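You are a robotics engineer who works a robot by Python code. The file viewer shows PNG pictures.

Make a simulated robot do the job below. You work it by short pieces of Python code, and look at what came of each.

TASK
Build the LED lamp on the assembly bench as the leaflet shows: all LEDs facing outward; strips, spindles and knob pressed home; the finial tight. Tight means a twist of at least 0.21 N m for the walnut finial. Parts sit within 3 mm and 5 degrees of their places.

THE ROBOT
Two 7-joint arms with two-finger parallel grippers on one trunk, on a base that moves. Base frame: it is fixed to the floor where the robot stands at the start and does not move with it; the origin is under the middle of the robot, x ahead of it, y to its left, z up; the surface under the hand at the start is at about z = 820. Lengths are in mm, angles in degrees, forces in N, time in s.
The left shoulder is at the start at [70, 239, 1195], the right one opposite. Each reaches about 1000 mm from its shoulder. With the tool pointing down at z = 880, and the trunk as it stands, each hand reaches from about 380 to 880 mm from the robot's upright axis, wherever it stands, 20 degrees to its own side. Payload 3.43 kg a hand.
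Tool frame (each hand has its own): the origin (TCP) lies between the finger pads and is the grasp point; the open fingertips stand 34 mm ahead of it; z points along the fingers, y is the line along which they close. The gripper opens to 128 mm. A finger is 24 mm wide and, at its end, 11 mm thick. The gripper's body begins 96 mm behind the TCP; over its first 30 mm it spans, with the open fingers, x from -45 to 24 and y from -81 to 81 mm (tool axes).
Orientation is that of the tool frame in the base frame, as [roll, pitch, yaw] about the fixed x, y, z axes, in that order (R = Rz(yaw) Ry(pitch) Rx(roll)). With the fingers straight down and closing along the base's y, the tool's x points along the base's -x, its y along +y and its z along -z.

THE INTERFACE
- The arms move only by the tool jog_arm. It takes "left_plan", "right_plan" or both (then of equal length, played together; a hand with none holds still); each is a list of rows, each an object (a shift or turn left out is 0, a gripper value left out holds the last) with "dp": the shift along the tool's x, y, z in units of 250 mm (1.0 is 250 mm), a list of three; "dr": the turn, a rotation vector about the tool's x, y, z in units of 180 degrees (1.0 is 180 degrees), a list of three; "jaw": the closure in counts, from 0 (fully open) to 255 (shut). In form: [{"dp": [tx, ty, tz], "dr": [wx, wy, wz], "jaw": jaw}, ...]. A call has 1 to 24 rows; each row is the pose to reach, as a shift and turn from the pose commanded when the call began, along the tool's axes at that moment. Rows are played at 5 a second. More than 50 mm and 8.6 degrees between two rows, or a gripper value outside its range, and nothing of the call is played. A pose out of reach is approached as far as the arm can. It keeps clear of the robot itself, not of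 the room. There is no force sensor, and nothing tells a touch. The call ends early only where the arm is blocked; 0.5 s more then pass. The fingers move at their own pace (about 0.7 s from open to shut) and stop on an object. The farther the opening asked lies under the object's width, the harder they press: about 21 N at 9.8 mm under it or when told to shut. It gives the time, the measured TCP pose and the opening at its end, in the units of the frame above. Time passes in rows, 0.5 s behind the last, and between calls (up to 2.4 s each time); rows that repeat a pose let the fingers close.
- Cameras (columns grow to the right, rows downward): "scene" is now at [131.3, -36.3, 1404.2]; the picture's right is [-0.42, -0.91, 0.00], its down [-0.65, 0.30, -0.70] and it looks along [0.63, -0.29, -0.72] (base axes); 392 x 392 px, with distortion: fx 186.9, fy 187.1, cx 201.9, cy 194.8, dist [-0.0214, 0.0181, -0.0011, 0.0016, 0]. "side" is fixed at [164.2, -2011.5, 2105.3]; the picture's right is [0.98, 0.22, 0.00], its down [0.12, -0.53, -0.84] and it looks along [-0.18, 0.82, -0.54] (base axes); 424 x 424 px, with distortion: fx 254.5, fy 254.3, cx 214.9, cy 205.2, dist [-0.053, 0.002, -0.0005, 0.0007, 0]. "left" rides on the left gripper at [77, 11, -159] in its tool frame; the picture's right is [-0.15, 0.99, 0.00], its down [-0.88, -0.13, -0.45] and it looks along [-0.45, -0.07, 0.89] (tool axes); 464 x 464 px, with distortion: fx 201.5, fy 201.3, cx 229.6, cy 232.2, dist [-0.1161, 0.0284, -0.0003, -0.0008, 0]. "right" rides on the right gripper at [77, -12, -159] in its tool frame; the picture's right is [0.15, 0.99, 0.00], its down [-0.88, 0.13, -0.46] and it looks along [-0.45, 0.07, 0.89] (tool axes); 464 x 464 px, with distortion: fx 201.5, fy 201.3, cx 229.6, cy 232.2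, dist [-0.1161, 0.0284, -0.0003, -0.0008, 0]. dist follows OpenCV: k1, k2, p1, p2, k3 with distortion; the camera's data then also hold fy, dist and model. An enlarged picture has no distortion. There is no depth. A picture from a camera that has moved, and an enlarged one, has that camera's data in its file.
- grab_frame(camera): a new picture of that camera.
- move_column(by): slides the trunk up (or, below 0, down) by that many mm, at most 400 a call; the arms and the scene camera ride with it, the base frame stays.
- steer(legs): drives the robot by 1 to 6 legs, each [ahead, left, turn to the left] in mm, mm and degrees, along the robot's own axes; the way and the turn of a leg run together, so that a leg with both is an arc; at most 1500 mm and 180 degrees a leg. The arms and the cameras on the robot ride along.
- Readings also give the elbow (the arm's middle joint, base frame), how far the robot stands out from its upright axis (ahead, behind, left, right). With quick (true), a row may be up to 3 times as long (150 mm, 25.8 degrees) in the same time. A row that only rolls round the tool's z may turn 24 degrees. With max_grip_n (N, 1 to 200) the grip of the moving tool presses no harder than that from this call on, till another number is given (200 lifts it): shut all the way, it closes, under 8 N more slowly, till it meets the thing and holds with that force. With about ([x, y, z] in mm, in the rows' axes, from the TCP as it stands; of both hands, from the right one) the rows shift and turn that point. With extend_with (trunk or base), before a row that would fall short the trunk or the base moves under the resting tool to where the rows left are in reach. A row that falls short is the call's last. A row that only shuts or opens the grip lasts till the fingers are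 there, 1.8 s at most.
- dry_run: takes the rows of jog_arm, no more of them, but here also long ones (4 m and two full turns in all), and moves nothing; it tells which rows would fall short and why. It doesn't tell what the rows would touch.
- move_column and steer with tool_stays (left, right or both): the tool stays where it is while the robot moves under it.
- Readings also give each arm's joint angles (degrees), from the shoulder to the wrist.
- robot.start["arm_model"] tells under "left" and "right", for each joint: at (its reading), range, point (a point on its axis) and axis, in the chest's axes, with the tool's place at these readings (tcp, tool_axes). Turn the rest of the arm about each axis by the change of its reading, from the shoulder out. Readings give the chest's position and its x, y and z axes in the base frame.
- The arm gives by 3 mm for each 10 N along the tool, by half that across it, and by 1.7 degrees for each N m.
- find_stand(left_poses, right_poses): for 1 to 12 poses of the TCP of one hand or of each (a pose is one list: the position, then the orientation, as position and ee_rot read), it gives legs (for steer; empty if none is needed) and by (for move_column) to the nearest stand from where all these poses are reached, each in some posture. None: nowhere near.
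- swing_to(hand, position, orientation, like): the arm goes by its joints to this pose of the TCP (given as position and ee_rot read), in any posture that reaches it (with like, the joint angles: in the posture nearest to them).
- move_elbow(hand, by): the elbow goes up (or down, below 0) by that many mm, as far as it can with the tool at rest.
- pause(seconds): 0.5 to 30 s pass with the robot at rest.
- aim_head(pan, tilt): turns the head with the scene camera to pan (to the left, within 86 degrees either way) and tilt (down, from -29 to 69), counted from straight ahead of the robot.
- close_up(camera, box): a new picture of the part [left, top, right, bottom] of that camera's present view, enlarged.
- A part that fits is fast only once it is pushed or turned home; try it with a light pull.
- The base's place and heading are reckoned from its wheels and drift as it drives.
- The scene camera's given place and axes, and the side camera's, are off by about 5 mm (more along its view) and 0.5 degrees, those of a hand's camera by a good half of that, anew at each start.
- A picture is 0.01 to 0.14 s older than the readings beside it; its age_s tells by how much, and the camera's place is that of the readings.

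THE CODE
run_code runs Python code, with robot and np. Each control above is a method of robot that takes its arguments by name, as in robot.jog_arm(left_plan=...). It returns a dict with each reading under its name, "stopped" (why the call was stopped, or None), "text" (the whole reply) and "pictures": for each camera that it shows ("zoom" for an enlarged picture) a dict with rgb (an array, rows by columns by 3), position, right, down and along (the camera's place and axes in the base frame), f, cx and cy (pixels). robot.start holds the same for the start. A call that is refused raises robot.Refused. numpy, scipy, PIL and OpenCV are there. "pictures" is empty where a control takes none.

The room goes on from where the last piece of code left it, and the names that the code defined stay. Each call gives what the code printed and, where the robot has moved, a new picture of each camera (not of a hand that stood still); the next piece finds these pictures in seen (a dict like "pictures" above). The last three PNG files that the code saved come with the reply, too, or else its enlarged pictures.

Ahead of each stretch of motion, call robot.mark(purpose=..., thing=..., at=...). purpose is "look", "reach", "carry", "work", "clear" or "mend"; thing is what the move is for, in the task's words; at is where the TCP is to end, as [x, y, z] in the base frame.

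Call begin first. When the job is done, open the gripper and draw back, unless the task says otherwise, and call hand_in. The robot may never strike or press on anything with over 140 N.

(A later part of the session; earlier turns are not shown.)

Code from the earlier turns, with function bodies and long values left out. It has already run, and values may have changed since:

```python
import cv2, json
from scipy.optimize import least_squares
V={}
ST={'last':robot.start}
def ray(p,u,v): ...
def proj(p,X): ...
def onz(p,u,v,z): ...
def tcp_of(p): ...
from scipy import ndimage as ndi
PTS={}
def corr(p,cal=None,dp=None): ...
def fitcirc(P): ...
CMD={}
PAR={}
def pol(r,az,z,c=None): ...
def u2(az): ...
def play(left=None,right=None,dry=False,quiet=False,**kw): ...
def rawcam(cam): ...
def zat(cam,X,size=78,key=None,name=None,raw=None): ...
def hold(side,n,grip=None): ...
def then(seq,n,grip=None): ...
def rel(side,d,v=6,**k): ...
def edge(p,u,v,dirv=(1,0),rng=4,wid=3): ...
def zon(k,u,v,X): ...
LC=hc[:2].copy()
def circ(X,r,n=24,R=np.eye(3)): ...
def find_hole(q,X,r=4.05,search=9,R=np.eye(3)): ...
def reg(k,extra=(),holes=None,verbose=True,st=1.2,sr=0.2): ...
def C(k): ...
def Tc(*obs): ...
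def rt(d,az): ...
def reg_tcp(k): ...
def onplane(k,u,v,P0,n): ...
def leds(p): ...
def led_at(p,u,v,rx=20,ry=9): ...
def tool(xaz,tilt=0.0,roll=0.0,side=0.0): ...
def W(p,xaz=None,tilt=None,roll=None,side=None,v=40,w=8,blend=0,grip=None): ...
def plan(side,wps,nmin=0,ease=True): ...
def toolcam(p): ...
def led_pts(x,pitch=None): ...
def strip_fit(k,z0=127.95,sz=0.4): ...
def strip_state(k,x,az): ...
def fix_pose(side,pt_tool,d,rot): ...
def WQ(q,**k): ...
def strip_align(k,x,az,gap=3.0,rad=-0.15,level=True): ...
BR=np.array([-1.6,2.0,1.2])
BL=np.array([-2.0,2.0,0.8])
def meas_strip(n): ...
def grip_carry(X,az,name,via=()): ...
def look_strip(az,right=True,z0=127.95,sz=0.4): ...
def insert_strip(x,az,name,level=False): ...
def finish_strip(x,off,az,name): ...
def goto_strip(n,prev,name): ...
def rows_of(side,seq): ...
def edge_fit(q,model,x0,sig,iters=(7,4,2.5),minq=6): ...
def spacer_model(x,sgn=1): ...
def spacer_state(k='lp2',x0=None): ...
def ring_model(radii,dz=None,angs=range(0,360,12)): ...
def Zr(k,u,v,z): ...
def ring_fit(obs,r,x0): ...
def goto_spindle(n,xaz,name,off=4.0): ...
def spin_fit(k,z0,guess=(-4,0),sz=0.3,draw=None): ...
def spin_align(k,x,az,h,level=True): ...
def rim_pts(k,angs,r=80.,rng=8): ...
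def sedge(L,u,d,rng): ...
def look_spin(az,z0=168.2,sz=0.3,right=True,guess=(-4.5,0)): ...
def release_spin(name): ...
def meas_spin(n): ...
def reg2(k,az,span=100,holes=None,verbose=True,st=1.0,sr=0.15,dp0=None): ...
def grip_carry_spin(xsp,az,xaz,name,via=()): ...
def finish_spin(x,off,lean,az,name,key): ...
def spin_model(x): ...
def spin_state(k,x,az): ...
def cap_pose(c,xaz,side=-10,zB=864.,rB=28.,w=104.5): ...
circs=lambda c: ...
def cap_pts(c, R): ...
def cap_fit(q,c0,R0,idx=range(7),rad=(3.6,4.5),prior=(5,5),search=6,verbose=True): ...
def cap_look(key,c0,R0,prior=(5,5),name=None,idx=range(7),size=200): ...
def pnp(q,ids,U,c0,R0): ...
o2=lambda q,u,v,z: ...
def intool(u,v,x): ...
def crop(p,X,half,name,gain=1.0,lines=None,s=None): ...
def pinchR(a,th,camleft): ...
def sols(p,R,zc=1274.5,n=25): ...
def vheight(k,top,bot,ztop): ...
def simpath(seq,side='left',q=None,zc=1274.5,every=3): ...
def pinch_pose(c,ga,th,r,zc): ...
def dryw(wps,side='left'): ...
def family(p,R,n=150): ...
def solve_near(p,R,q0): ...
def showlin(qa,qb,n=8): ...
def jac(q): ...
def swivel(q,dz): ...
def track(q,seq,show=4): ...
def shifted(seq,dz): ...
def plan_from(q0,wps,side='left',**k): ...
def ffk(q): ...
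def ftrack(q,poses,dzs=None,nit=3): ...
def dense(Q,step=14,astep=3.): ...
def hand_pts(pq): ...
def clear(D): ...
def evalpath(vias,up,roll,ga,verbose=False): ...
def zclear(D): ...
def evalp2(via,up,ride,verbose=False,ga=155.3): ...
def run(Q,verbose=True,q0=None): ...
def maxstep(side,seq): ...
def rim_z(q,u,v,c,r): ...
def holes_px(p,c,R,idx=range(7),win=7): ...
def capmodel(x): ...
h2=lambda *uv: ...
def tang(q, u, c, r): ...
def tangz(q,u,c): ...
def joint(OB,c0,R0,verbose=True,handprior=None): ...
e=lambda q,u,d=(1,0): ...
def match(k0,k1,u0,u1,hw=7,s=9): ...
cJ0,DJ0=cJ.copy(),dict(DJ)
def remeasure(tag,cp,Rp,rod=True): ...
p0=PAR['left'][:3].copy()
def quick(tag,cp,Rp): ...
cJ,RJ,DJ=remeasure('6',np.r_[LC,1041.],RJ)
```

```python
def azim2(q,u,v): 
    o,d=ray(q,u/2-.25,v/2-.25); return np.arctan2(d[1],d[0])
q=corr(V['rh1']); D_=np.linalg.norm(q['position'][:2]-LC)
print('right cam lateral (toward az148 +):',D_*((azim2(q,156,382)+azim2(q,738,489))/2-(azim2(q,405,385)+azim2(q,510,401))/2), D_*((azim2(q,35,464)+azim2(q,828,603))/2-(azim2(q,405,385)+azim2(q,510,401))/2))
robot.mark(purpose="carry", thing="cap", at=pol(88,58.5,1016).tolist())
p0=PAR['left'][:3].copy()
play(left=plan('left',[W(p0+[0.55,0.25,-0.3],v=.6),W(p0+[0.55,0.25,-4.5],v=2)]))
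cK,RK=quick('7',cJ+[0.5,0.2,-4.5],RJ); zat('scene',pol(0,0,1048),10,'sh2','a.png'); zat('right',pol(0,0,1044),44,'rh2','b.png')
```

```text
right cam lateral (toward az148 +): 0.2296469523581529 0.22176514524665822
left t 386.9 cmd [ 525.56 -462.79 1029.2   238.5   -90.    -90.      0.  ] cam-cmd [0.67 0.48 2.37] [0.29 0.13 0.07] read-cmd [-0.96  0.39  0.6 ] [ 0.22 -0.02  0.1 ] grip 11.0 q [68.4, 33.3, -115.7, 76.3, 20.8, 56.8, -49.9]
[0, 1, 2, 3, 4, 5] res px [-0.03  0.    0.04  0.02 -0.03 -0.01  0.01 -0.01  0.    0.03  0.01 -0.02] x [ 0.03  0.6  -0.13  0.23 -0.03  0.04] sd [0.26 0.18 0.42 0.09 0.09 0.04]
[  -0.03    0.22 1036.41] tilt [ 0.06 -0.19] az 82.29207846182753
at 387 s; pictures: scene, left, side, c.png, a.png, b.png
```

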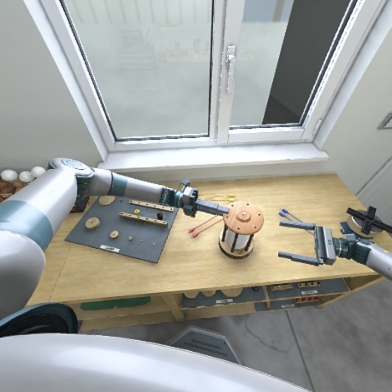

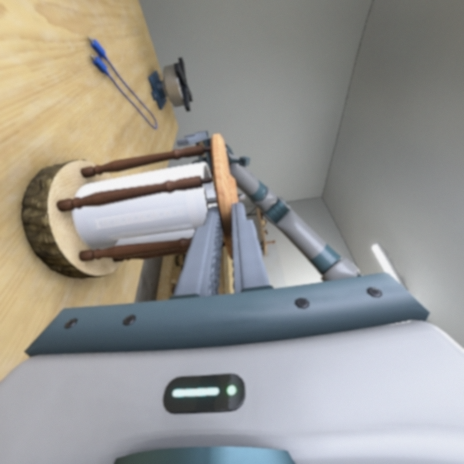

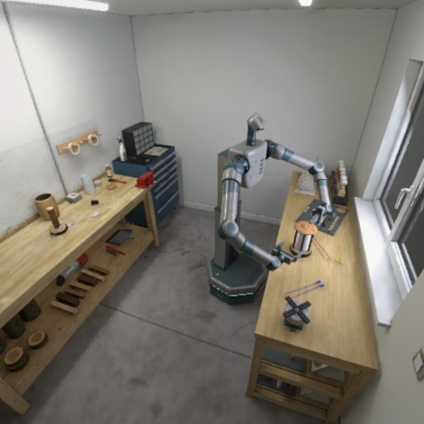

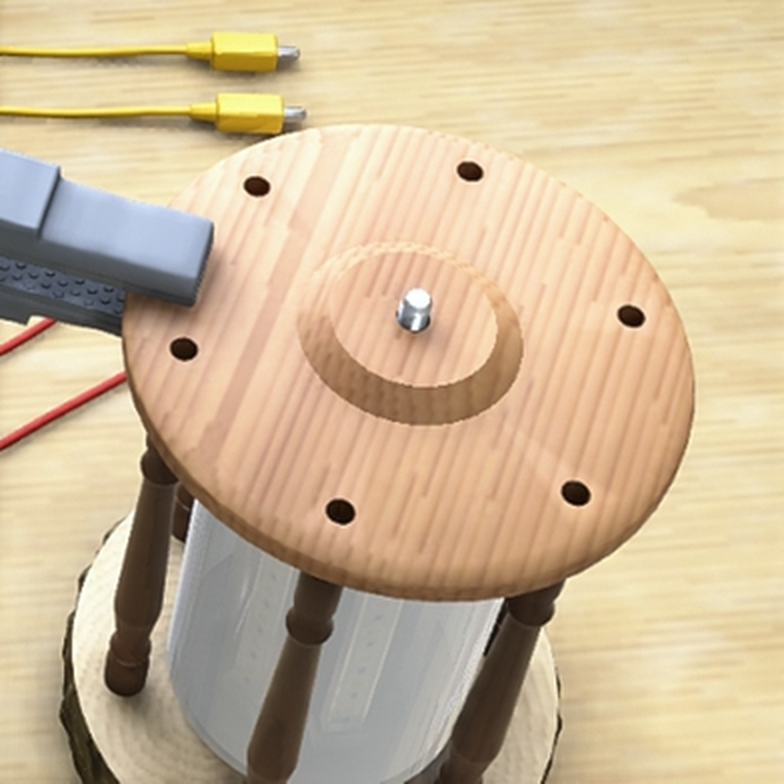

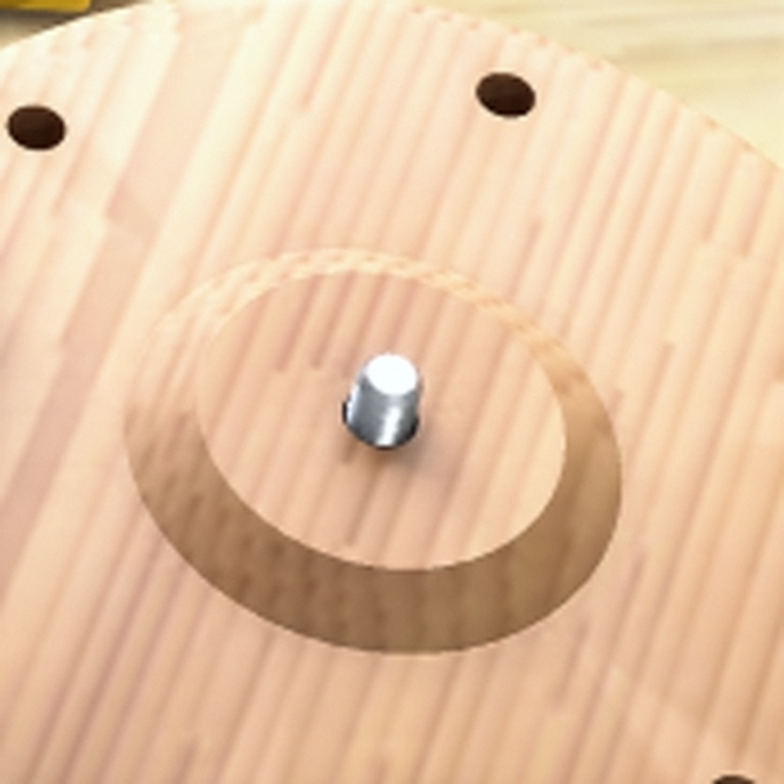

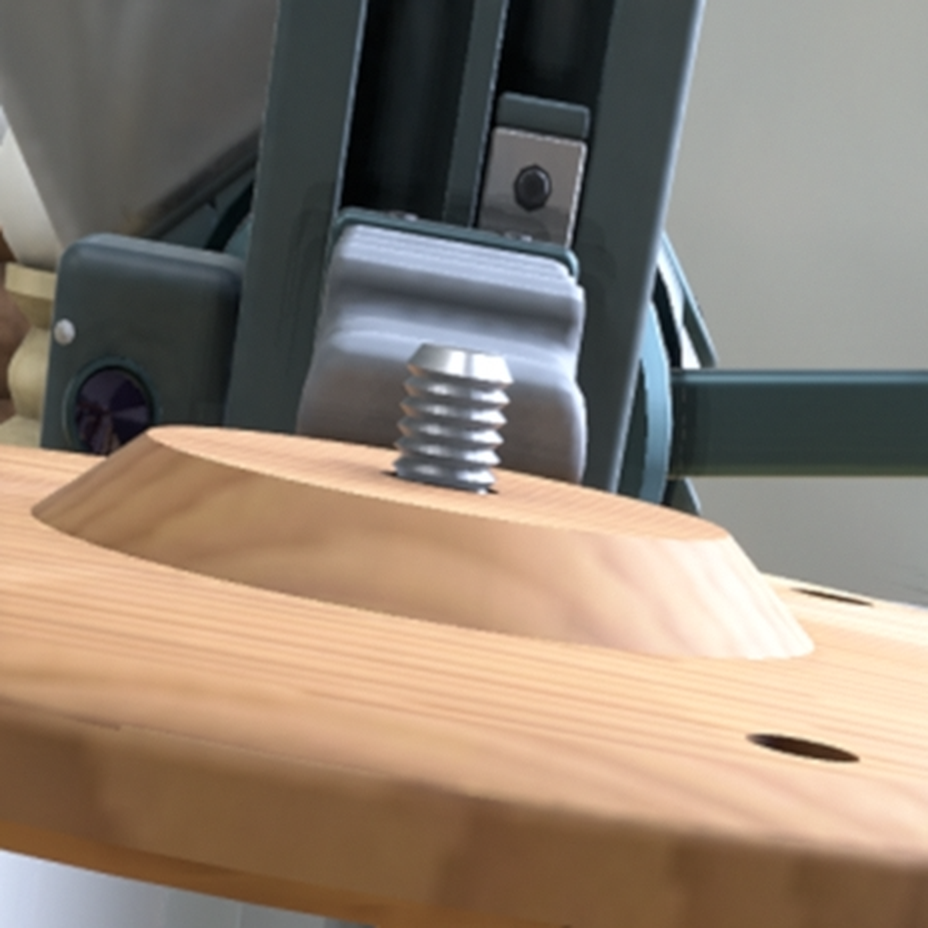

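```python
play(left=rel('left',[0,-0.1,-7],v=2.2))
cK,RK=quick('8',cK+[0,0,-7],RK)
```

```text
left t 388.4 cmd [ 525.56 -462.89 1022.2   238.5   -90.    -90.      0.  ] cam-cmd [-1.06  0.15  1.12] [0.32 0.1  0.05] read-cmd [ 1.14 -0.91  0.5 ] [ 0.22 -0.02  0.1 ] grip 11.0 q [67.7, 32.7, -115.5, 75.0, 20.6, 57.4, -50.1]
[0, 1, 2, 3, 4, 5] res px [-0.03 -0.01  0.04  0.01 -0.02 -0.    0.   -0.01  0.02  0.01 -0.   -0.  ] x [ 0.66 -0.22  0.04 -0.01 -0.02  0.01] sd [0.26 0.18 0.43 0.09 0.09 0.04]
[   0.63   -0.   1029.45] tilt [ 0.05 -0.18] az 82.30240815311925
at 388 s; pictures: scene, left, side, a.png, b.png, c.png
```

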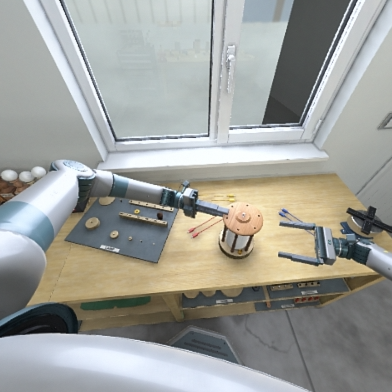

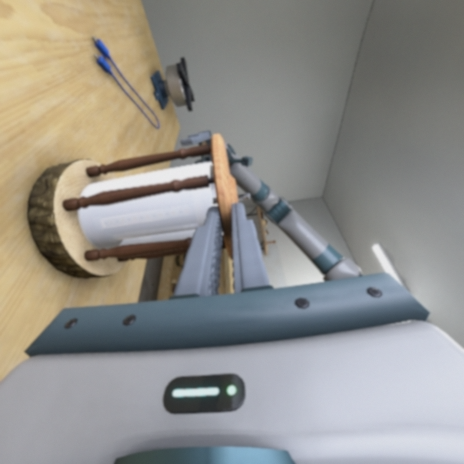

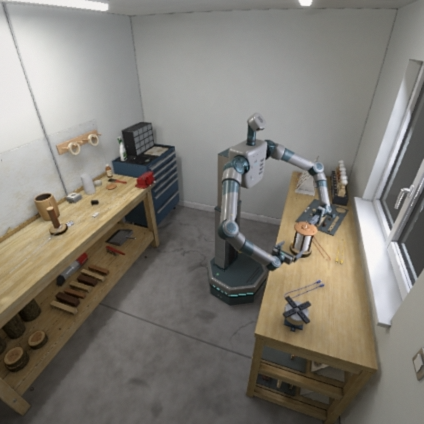

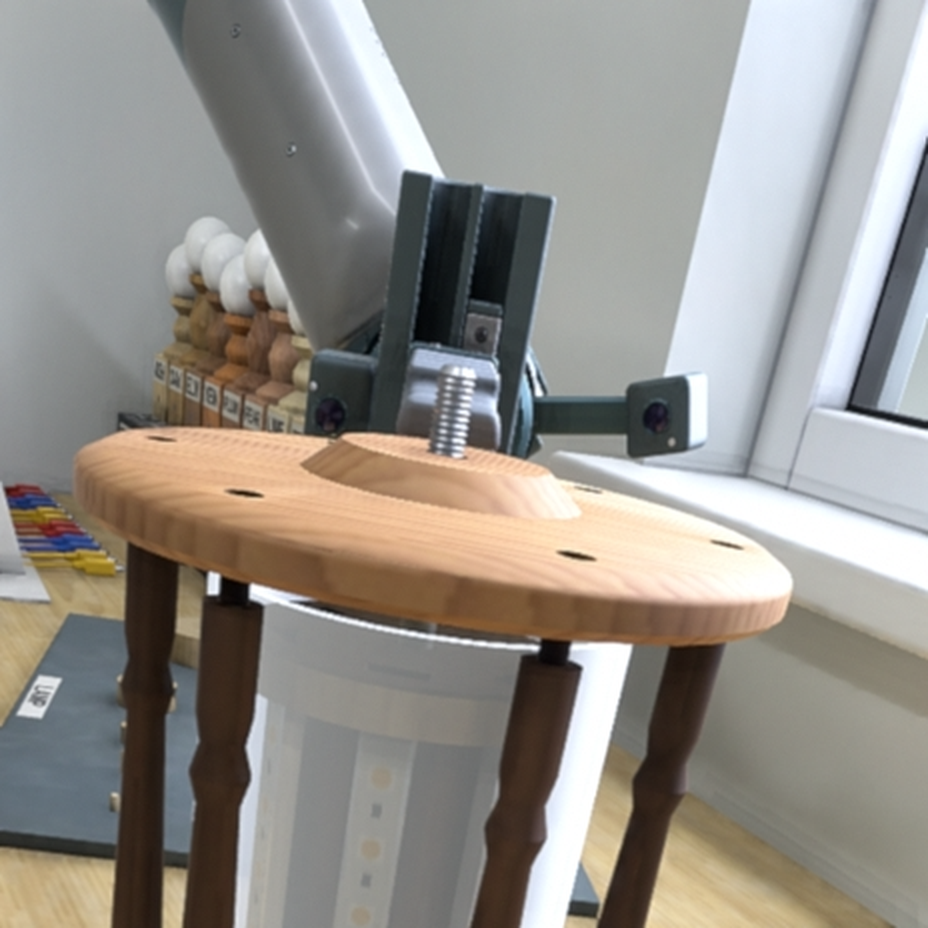

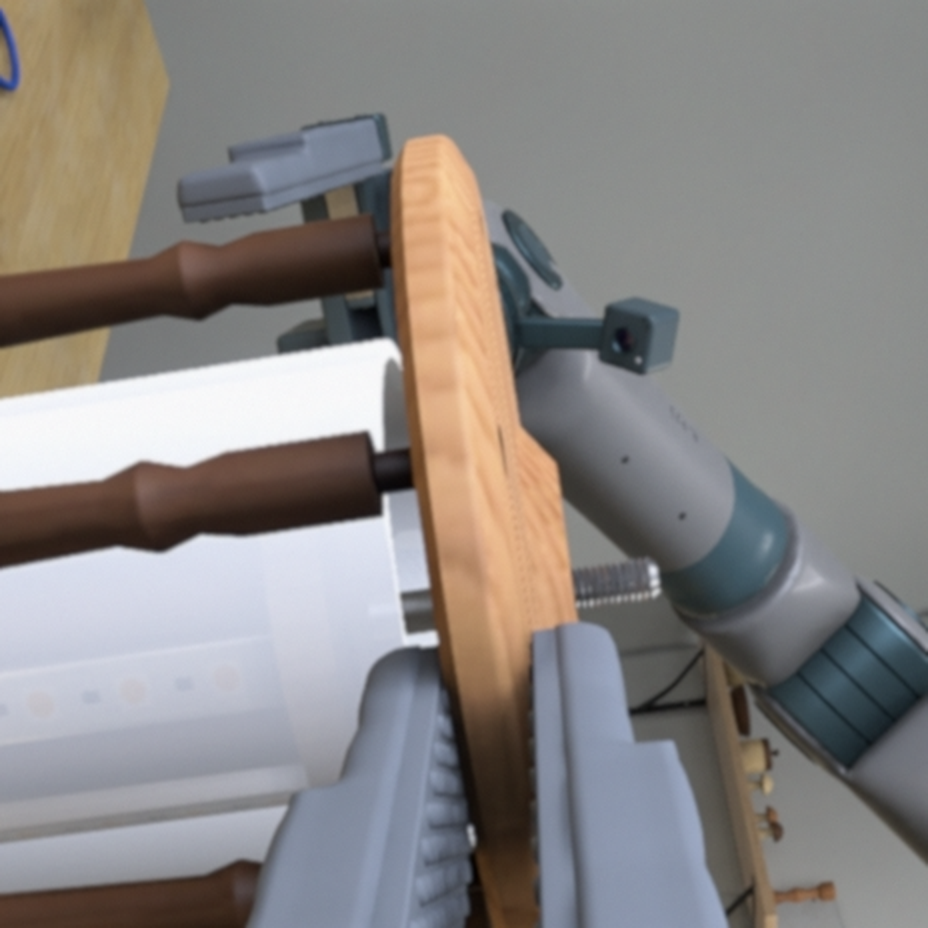

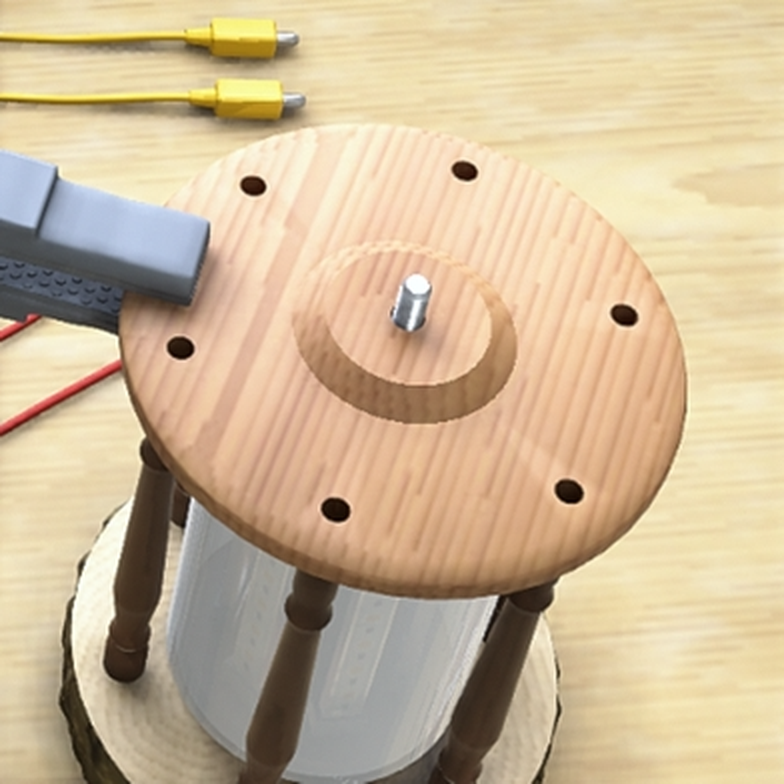

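```python
play(left=rel('left',[0,0,-8.4],v=2.2))
cK,RK=quick('9',cK+[0,0,-7.7],RK)
```

```text
left t 389.8 cmd [ 525.56 -462.89 1013.8   238.5   -90.    -90.      0.  ] cam-cmd [-0.09 -0.69  4.09] [-0.11  0.08  0.03] read-cmd [0.54 0.29 1.7 ] [-0.14 -0.03  0.1 ] grip 11.0 q [66.7, 32.1, -115.2, 73.4, 20.5, 58.5, -50.3]
[0, 1, 2, 3, 4, 5] res px [-0.03  0.01  0.04  0.01 -0.02 -0.   -0.02 -0.03  0.03  0.04  0.01 -0.03] x [-0.67  0.2   1.68 -0.27  0.04 -0.04] sd [0.27 0.18 0.44 0.1  0.1  0.04]
[  -0.04    0.2  1023.43] tilt [0.09 0.09] az 82.25802351336192
at 390 s; pictures: scene, left, side, a.png, b.png, c.png
```

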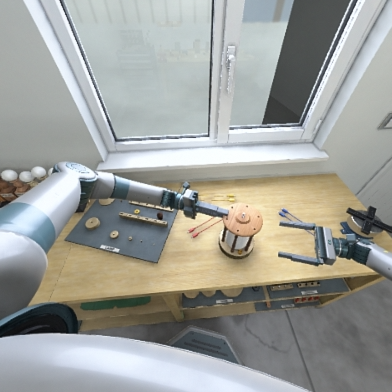

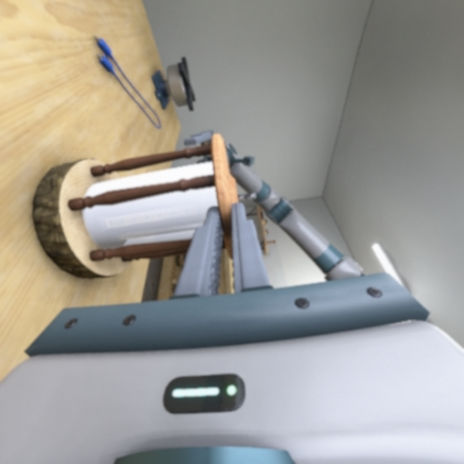

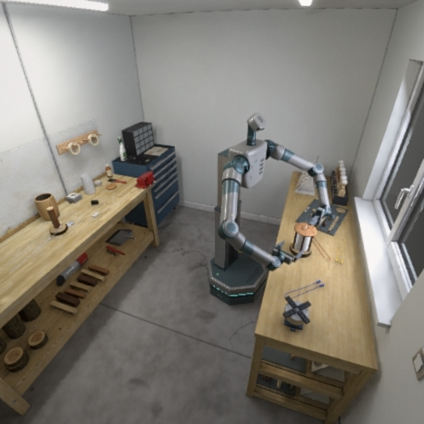

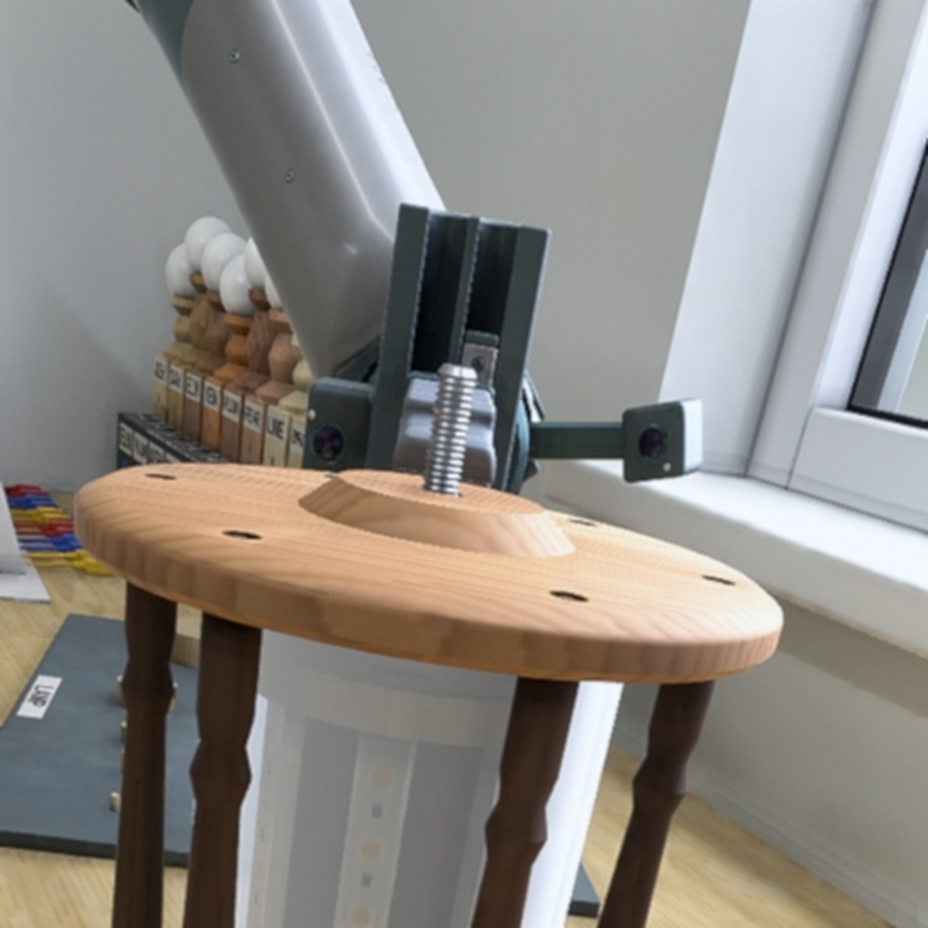

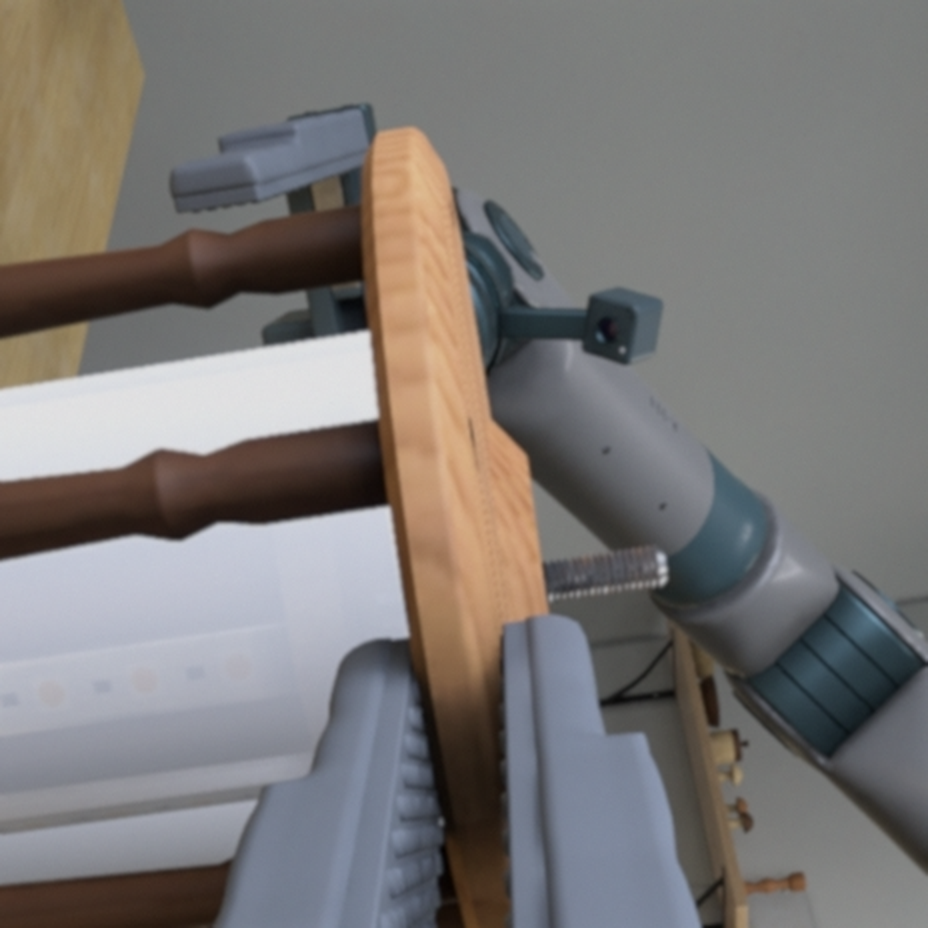

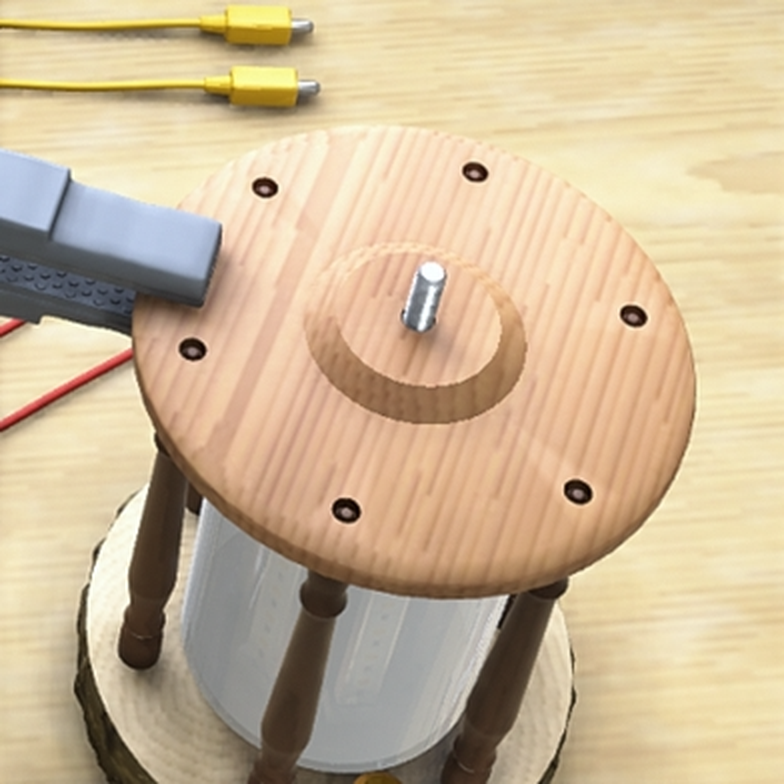

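```python
ZC=1023.0
p=zat('scene',[725,-150,845],60,'swf','a.png'); q=corr(p,dp=DJ0['scene'])
print(np.round(proj(q,[PTS['washer'],PTS['fin']])*2))
# earlier hand-camera pictures of the washer, after the tray moved
wp=np.array([747.,-103,836.7]); hvw=np.r_[wp[:2],912]
wW=[W(pol(132,58.5,1016)-BL*0+(PAR['left'][:3]-pol(87.7,58.5,1016)),v=16,blend=1.2,grip=30),W([680,-260,1010],240,-35,v=36,w=8,blend=2,grip=42),W(hvw+[0,0,25],242.8,0,v=36,w=8,blend=1),W(hvw,v=20)]
seq=plan('left',wW); print(len(seq),maxstep('left',seq))
o=ftrack(np.array(ST['last']['left_joint angles']),[s[0] for s in seq],[127]*len(seq),6); print(np.round(o[::3])); print(np.round(o[-1]))
d=play(left=seq,dry=True)
```

```text
[[270. 358.]
 [554. 380.]]
19 (np.float64(34.206312120442284), np.float64(7.601398551875115))
[[  67.   31. -115.   72.   20.   59.  -50.    0.  550.  -27. 1239.  651. -259. 1014.]
 [  69.   35. -117.   71.   18.   62.  -48.    0.  554.   -4. 1254.  675. -220. 1024.]
 [  82.   40. -129.   76.    8.   53.  -39.    0.  569.   29. 1336.  715. -170. 1105.]
 [  97.   39. -145.   79.   -4.   45.  -27.    0.  575.   27. 1418.  741. -145. 1178.]
 [ 105.   34. -160.   80.  -13.   37.  -19.    0.  575.    0. 1464.  748. -126. 1202.]
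 [ 105.   27. -175.   79.  -18.   27.  -11.    0.  579.  -47. 1468.  747. -107. 1181.]
 [ 100.   25. -177.   76.  -19.   25.  -10.    0.  582.  -61. 1440.  747. -103. 1148.]]
[ 100.   25. -177.   76.  -19.   25.  -10.    0.  582.  -61. 1440.  747. -103. 1148.]
19 rows; every row is in reach
at 390 s; pictures: scene, side, a.png
```

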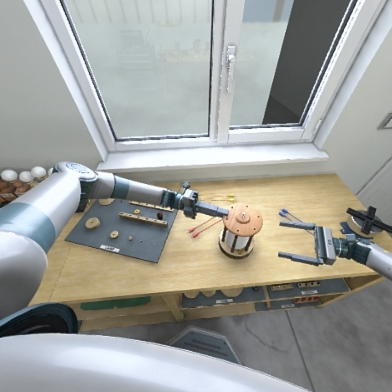

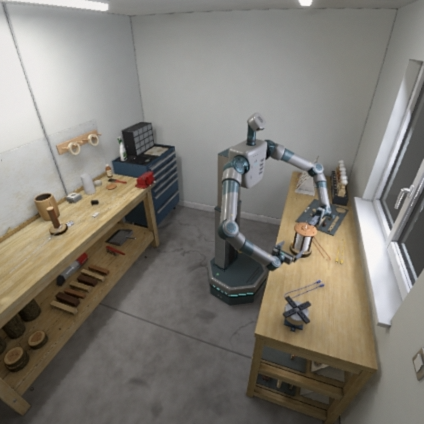

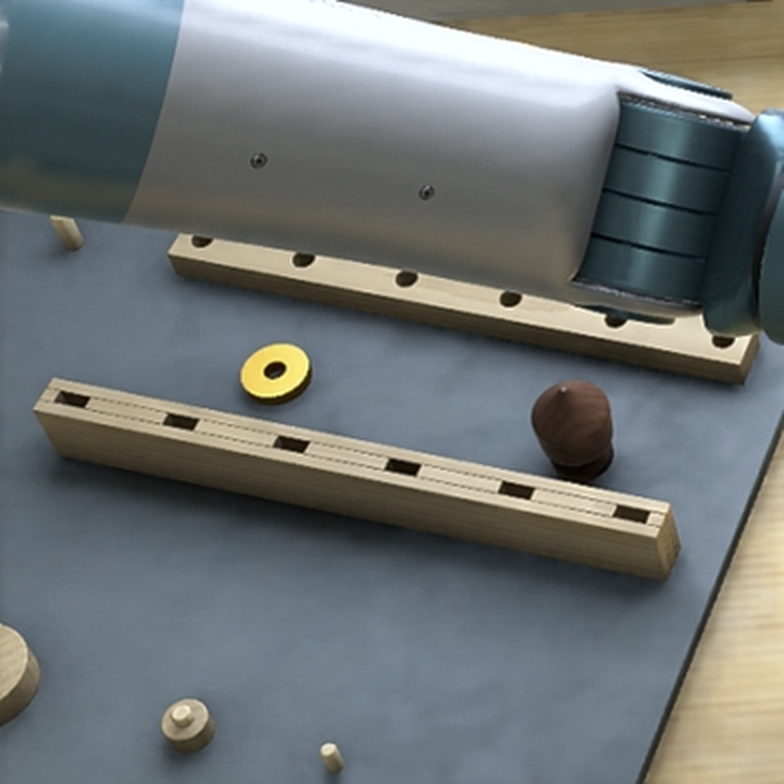

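```python
wp=o2(q,274,370,836.7); fp=o2(q,562,388,875.1); print(wp,fp)
hvw=np.r_[wp[:2],915]-BR
wW=[W(PAR['left'][:3]+46*u2(58.5)+[0,0,1],v=16,blend=1.2,grip=30),W([680,-260,1010],240,-35,v=36,w=8,blend=2,grip=42),W(hvw+[0,0,25],242.8,0,v=36,w=8,blend=1),W(hvw,v=20)]
more=[W(np.r_[wp[:2],864]),W(np.r_[wp[:2],1000]),W(pol(0,0,1130),200),W(pol(0,0,1063)),W(pol(0,0,1130)),W(np.r_[fp[:2],1000],242),W(np.r_[fp[:2],880]),W(np.r_[fp[:2],1050]),W(pol(0,0,1130),300),W(pol(0,0,1080),322)]
d=dryw(wW+more)
d=dryw(wW+[W(np.r_[wp[:2],1100]),W(pol(0,0,1080),322),W(None,200),W(None,100),W(None,0)])
```

```text
[ 750.17 -100.79  836.7 ] [ 686.17 -215.42  875.1 ]
every row is in reach
every row is in reach
at 390 s; pictures: scene, side
```

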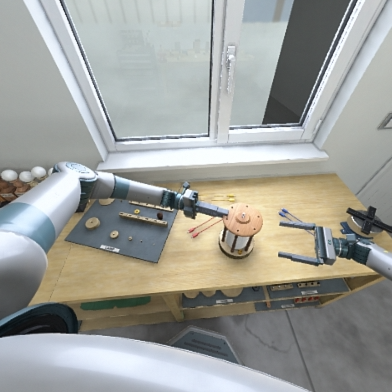

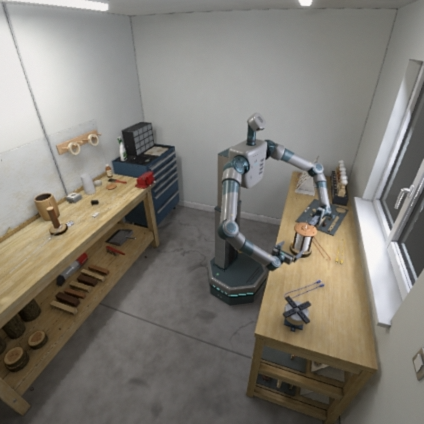

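```python
robot.mark(purpose="clear", thing="cap", at=(PAR['left'][:3]+50*u2(58.5)).tolist())
p0=PAR['left'][:3].copy()
play(left=then(plan('left',[W(p0+[0,0,1.8],v=2,grip=22)],nmin=2),1,26),quiet=True)
robot.mark(purpose="reach", thing="brass washer", at=[wp[0],wp[1],865])
wW=[W(PAR['left'][:3]+50*u2(58.5),v=16,blend=1.0,grip=30),W([680,-260,1010],240,-35,v=36,w=8,blend=2,grip=42),W(hvw+[0,0,25],242.8,0,v=36,w=8,blend=1),W(hvw,v=20)]
r=play(left=plan('left',wW)); print(r['left_elbow'],r['chest position'])
PAR['left'][3:]=[332.8,0,0,0]; assert np.abs(tool(*PAR['left'][3:])-CMD['left'][1]).max()<1e-6
zat('left',wp,50,'lw1','a.png'); zat('left',fp-[0,0,22],60,'lf1','b.png'); zat('scene',pol(0,0,980),56,'sl1','c.png')
```

```text
left t 395.7 cmd [ 751.77 -102.79  913.8   242.8     0.    -90.      0.  ] cam-cmd [ 1.51 -1.28  0.75] [-0.2   0.01  0.34] read-cmd [ 1.83 -0.71 -0.1 ] [-0.22  0.    0.3 ] grip 41.6 q [84.1, 49.0, -123.7, 75.7, -83.6, 51.7, 23.7]
[556.7, 84.6, 1356.5] [-5.1, -252.2, 1405.1]
at 396 s; pictures: scene, left, side, a.png, b.png, c.png
```

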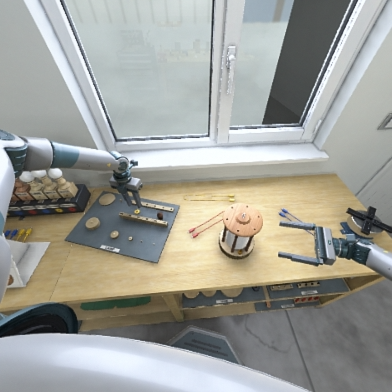

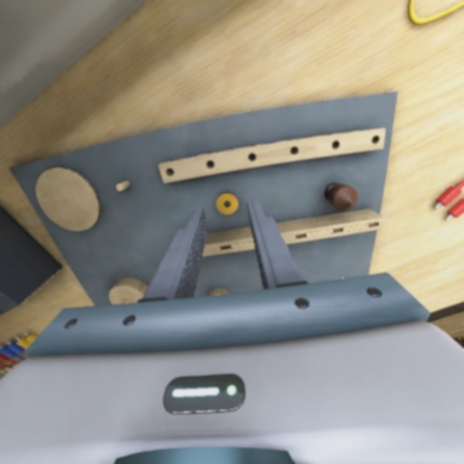

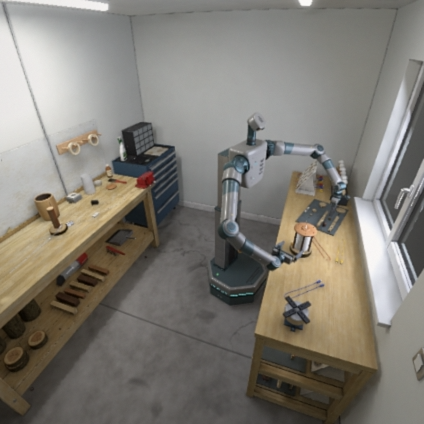

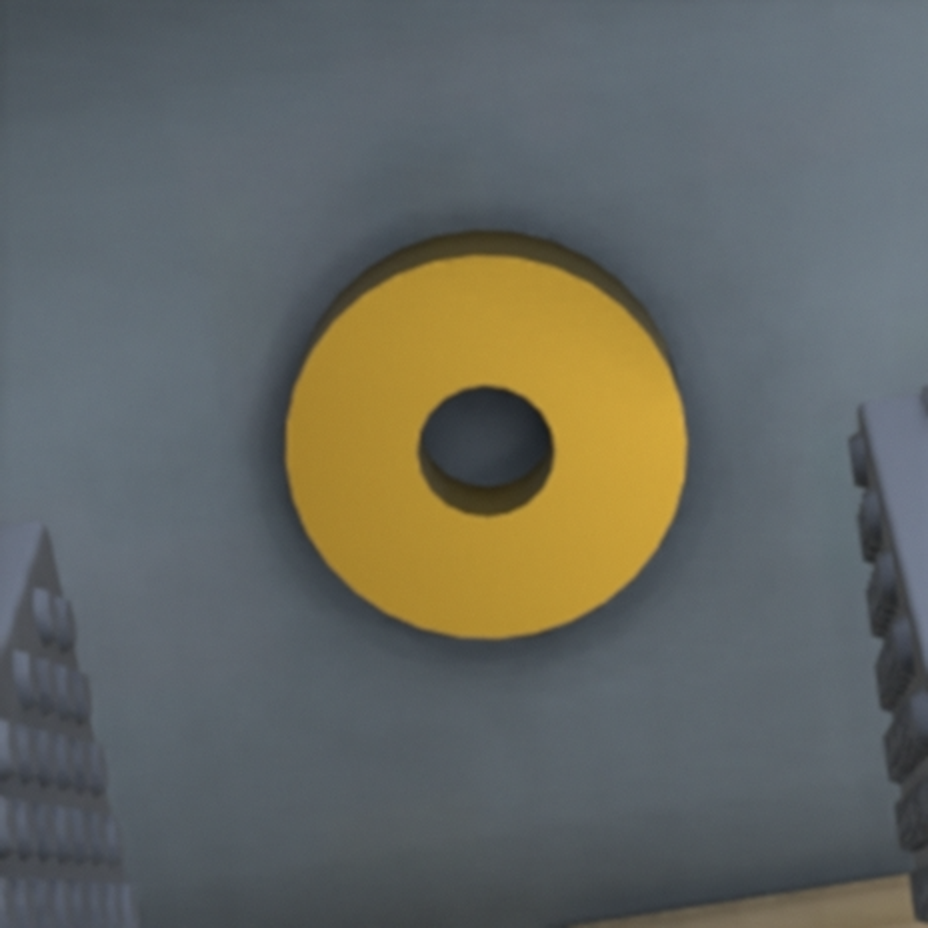

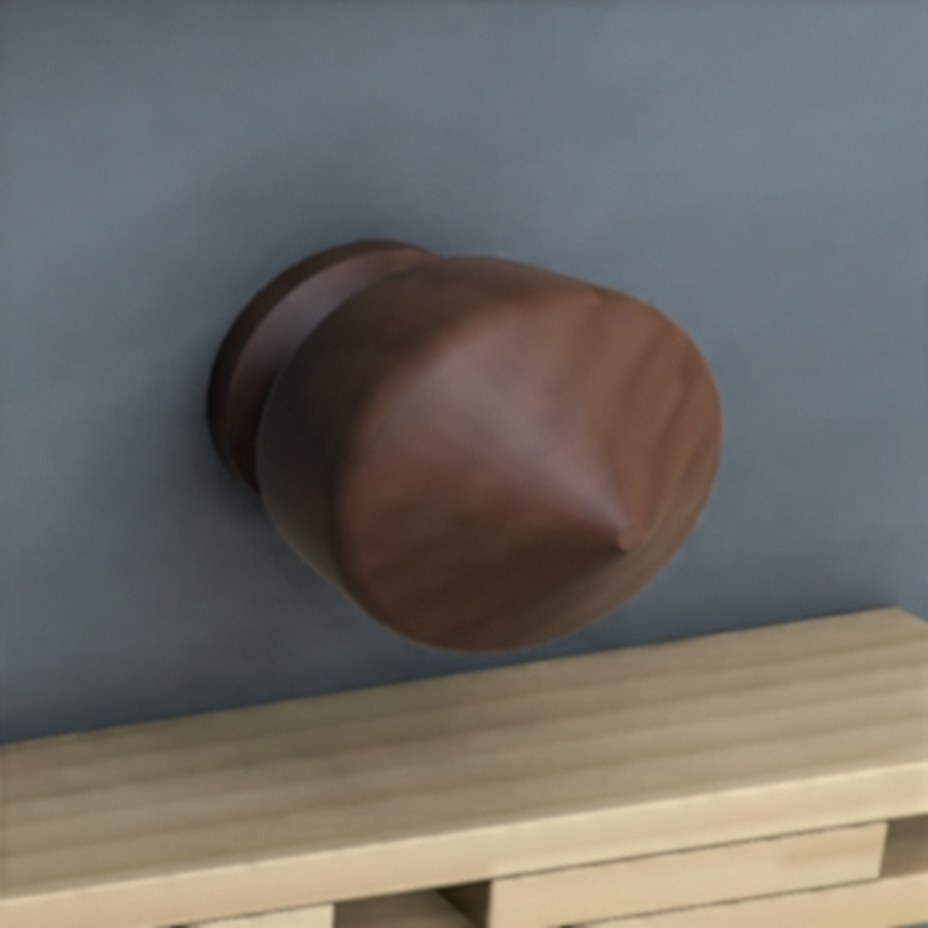

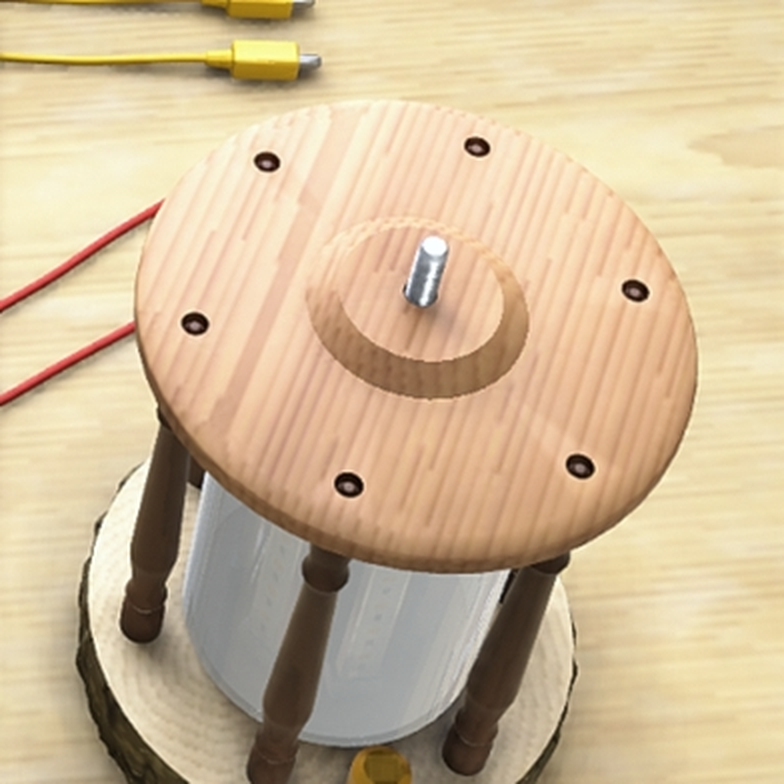

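```python
def ring_edges(q,c,r,rng=5,n=36,azs=None):
    E=[]
    for a in (azs if azs is not None else np.arange(0,360,360/n)):
        U=proj(q,[c+r*u2(a),c+(r+1)*u2(a)]); E.append(edge(q,*U[0],dirv=U[1]-U[0],rng=rng,wid=1))
    return np.array(E)
def yellow_mask(p):
    im=p['rgb'].astype(float); m=(im[:,:,0]>130)&(im[:,:,0]-im[:,:,2]>85)&(im[:,:,2]<0.55*im[:,:,1]); lab,n=ndi.label(m); l=np.argmax(np.bincount(lab.ravel())[1:])+1; return lab==l
def washer_edges(p):
    m=yellow_mask(p); f=ndi.binary_fill_holes(m); out=[]
    for mm in(f,f&~m):
        cs=cv2.findContours(mm.astype(np.uint8),cv2.RETR_EXTERNAL,cv2.CHAIN_APPROX_NONE)[0]; c=max(cs,key=len)[:,0,:].astype(float); ctr=c.mean(0)
        out.append(np.array([edge(p,u,v,dirv=np.array([u,v])-ctr,rng=2,wid=1) for u,v in c[::max(1,len(c)//40)]]))
    return out
for k in('w_a','lw1'):
    q=corr(V[k],dp=np.zeros(6)); Eo,Ei=washer_edges(V[k])
    for z in(835,837,839):
        print(k,z,fitcirc([onz(q,*u,z) for u in Eo]),fitcirc([onz(q,*u,z) for u in Ei]))
q=corr(V['lw1'],dp=np.zeros(6)); cw,rw,_=fitcirc([onz(q,*u,837) for u in Eo])
print('thickness',837-rim_z(q,485,229,np.r_[cw,0],rw))
t,R=tcp_of(V['lw1']); print('tcp',t)
# rack holes for scale: 45 mm apart
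p=zat('left',[790,-150,845],240,'lrk','b.png')
```

```text
w_a 835 (array([ 755.4 , -101.11]), np.float64(13.109288236647572), np.float64(0.05461616732690899)) (array([ 755.39, -101.12]), np.float64(4.429431936341424), np.float64(0.04196299365449008))
w_a 837 (array([ 756.07, -101.29]), np.float64(13.03919408015172), np.float64(0.05432413972759775)) (array([ 756.06, -101.29]), np.float64(4.405748171834243), np.float64(0.04173862140910778))
w_a 839 (array([ 756.75, -101.47]), np.float64(12.969099923612148), np.float64(0.05403211207729086)) (array([ 756.74, -101.47]), np.float64(4.38206440729795), np.float64(0.041514249110615076))
lw1 835 (array([ 750.53, -102.14]), np.float64(13.123688996786223), np.float64(0.052638231305273564)) (array([ 750.52, -102.12]), np.float64(4.453758445701255), np.float64(0.028751778063100808))
lw1 837 (array([ 751.08, -102.55]), np.float64(13.010525501662103), np.float64(0.05218434017963425)) (array([ 751.07, -102.52]), np.float64(4.41535439088813), np.float64(0.028503856079563406))
lw1 839 (array([ 751.63, -102.95]), np.float64(12.897362006501718), np.float64(0.05173044902381818)) (array([ 751.62, -102.93]), np.float64(4.376950336014857), np.float64(0.028255934042278774))
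thickness 6.014290625972308
tcp [ 753.28 -104.06  914.55]
at 396 s; pictures: b.png
```

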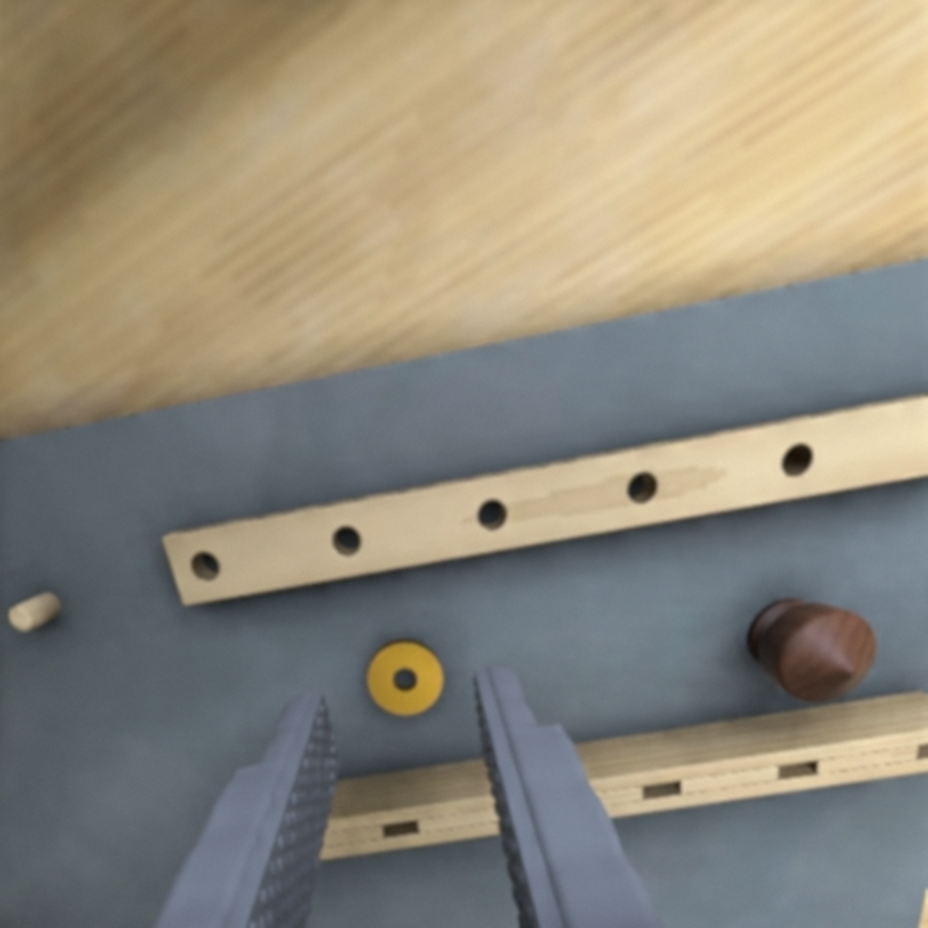

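```python
def washer_tool(key,name=None,guess=(0,0,29)):
    raw=rawcam('left'); t,R=tcp_of(raw); p=zat('left',t+R@np.array(guess,float),50,key,name,raw=raw); q=toolcam(p); Eo,Ei=washer_edges(p)
    def pl(u,z): o,d=ray(q,*u); return o+d*(z-o[2])/d[2]
    def f(x): return np.r_[[np.linalg.norm(pl(u,x[2])[:2]-x[:2])-13.0 for u in Eo],[np.linalg.norm(pl(u,x[2])[:2]-x[:2])-4.41 for u in Ei]]/0.05
    s=least_squares(f,np.array(guess,float),loss='cauchy'); print('washer top centre in tool',s.x,'inliers',(np.abs(s.fun)<2).mean()); return s.x
p0=PAR['left'][:3].copy()
play(left=plan('left',[W(p0+[-2.2,1.5,-36],v=14,blend=.6),W(p0+[-2.2,1.5,-48.0],v=6)]))
xw=washer_tool('lw2','a.png')
if abs(xw[0])<2.5 and abs(xw[1])<3 and 27.5<xw[2]<30.2:
    r=play(left=hold('left',1,0)); xw=washer_tool('lw3','b.png')
```

```text
left t 397.5 cmd [ 749.57 -101.29  865.8   332.8     0.      0.      0.  ] cam-cmd [-0.7  -0.26  1.59] [-0.1   0.15  0.23] read-cmd [ 0.43 -1.11  0.6 ] [-0.18  0.09  0.3 ] grip 41.6 q [78.4, 46.6, -122.8, 70.7, -83.3, 48.2, 22.0]
washer top centre in tool [ 0.33 -1.35 30.44] inliers 0.7954545454545454
at 398 s; pictures: scene, left, side, a.png
```

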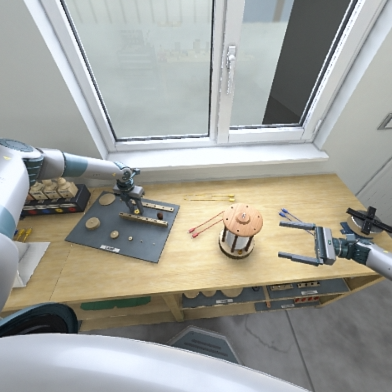

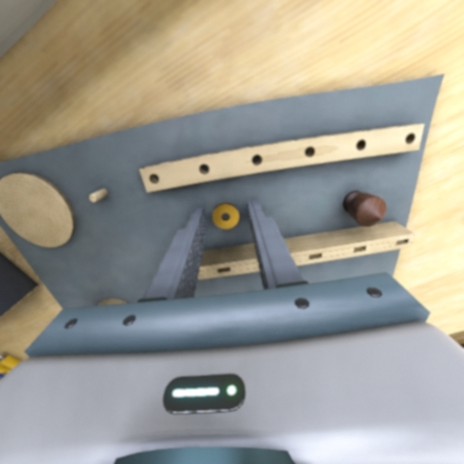

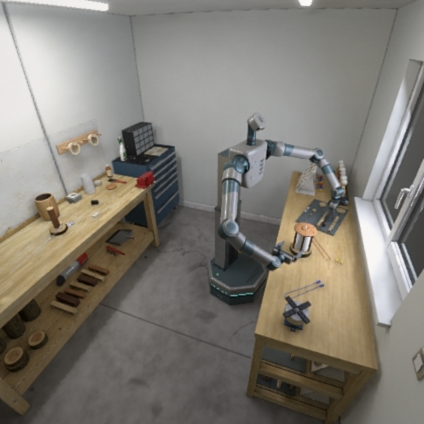

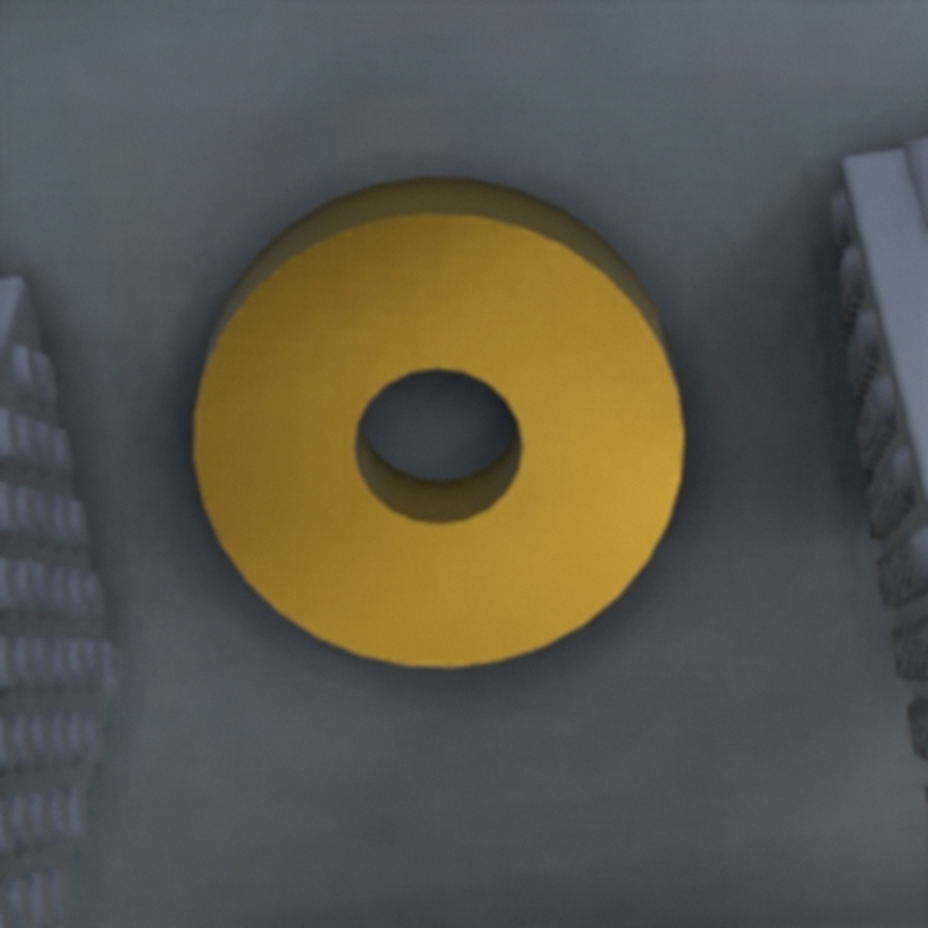

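```python
d_=tool(*PAR['left'][3:])@np.array([0.3,-1.2,1.4])
r=play(left=then(rel('left',d_,v=3,grip=32),1,0)); xw=washer_tool('lw3','b.png')
```

```text
left t 399.2 cmd [ 750.39 -100.36  864.4   332.8     0.      0.      0.  ] cam-cmd [ 0.57 -0.39  1.89] [-0.06  0.12  0.22] read-cmd [ 0.21 -1.84  0.9 ] [-0.18  0.31  0.2 ] grip 24.8 q [78.2, 46.5, -122.7, 70.2, -83.0, 48.3, 21.5]
washer top centre in tool [-3.73 -0.29 36.11] inliers 0.36538461538461536
at 399 s; pictures: scene, left, side, b.png
```

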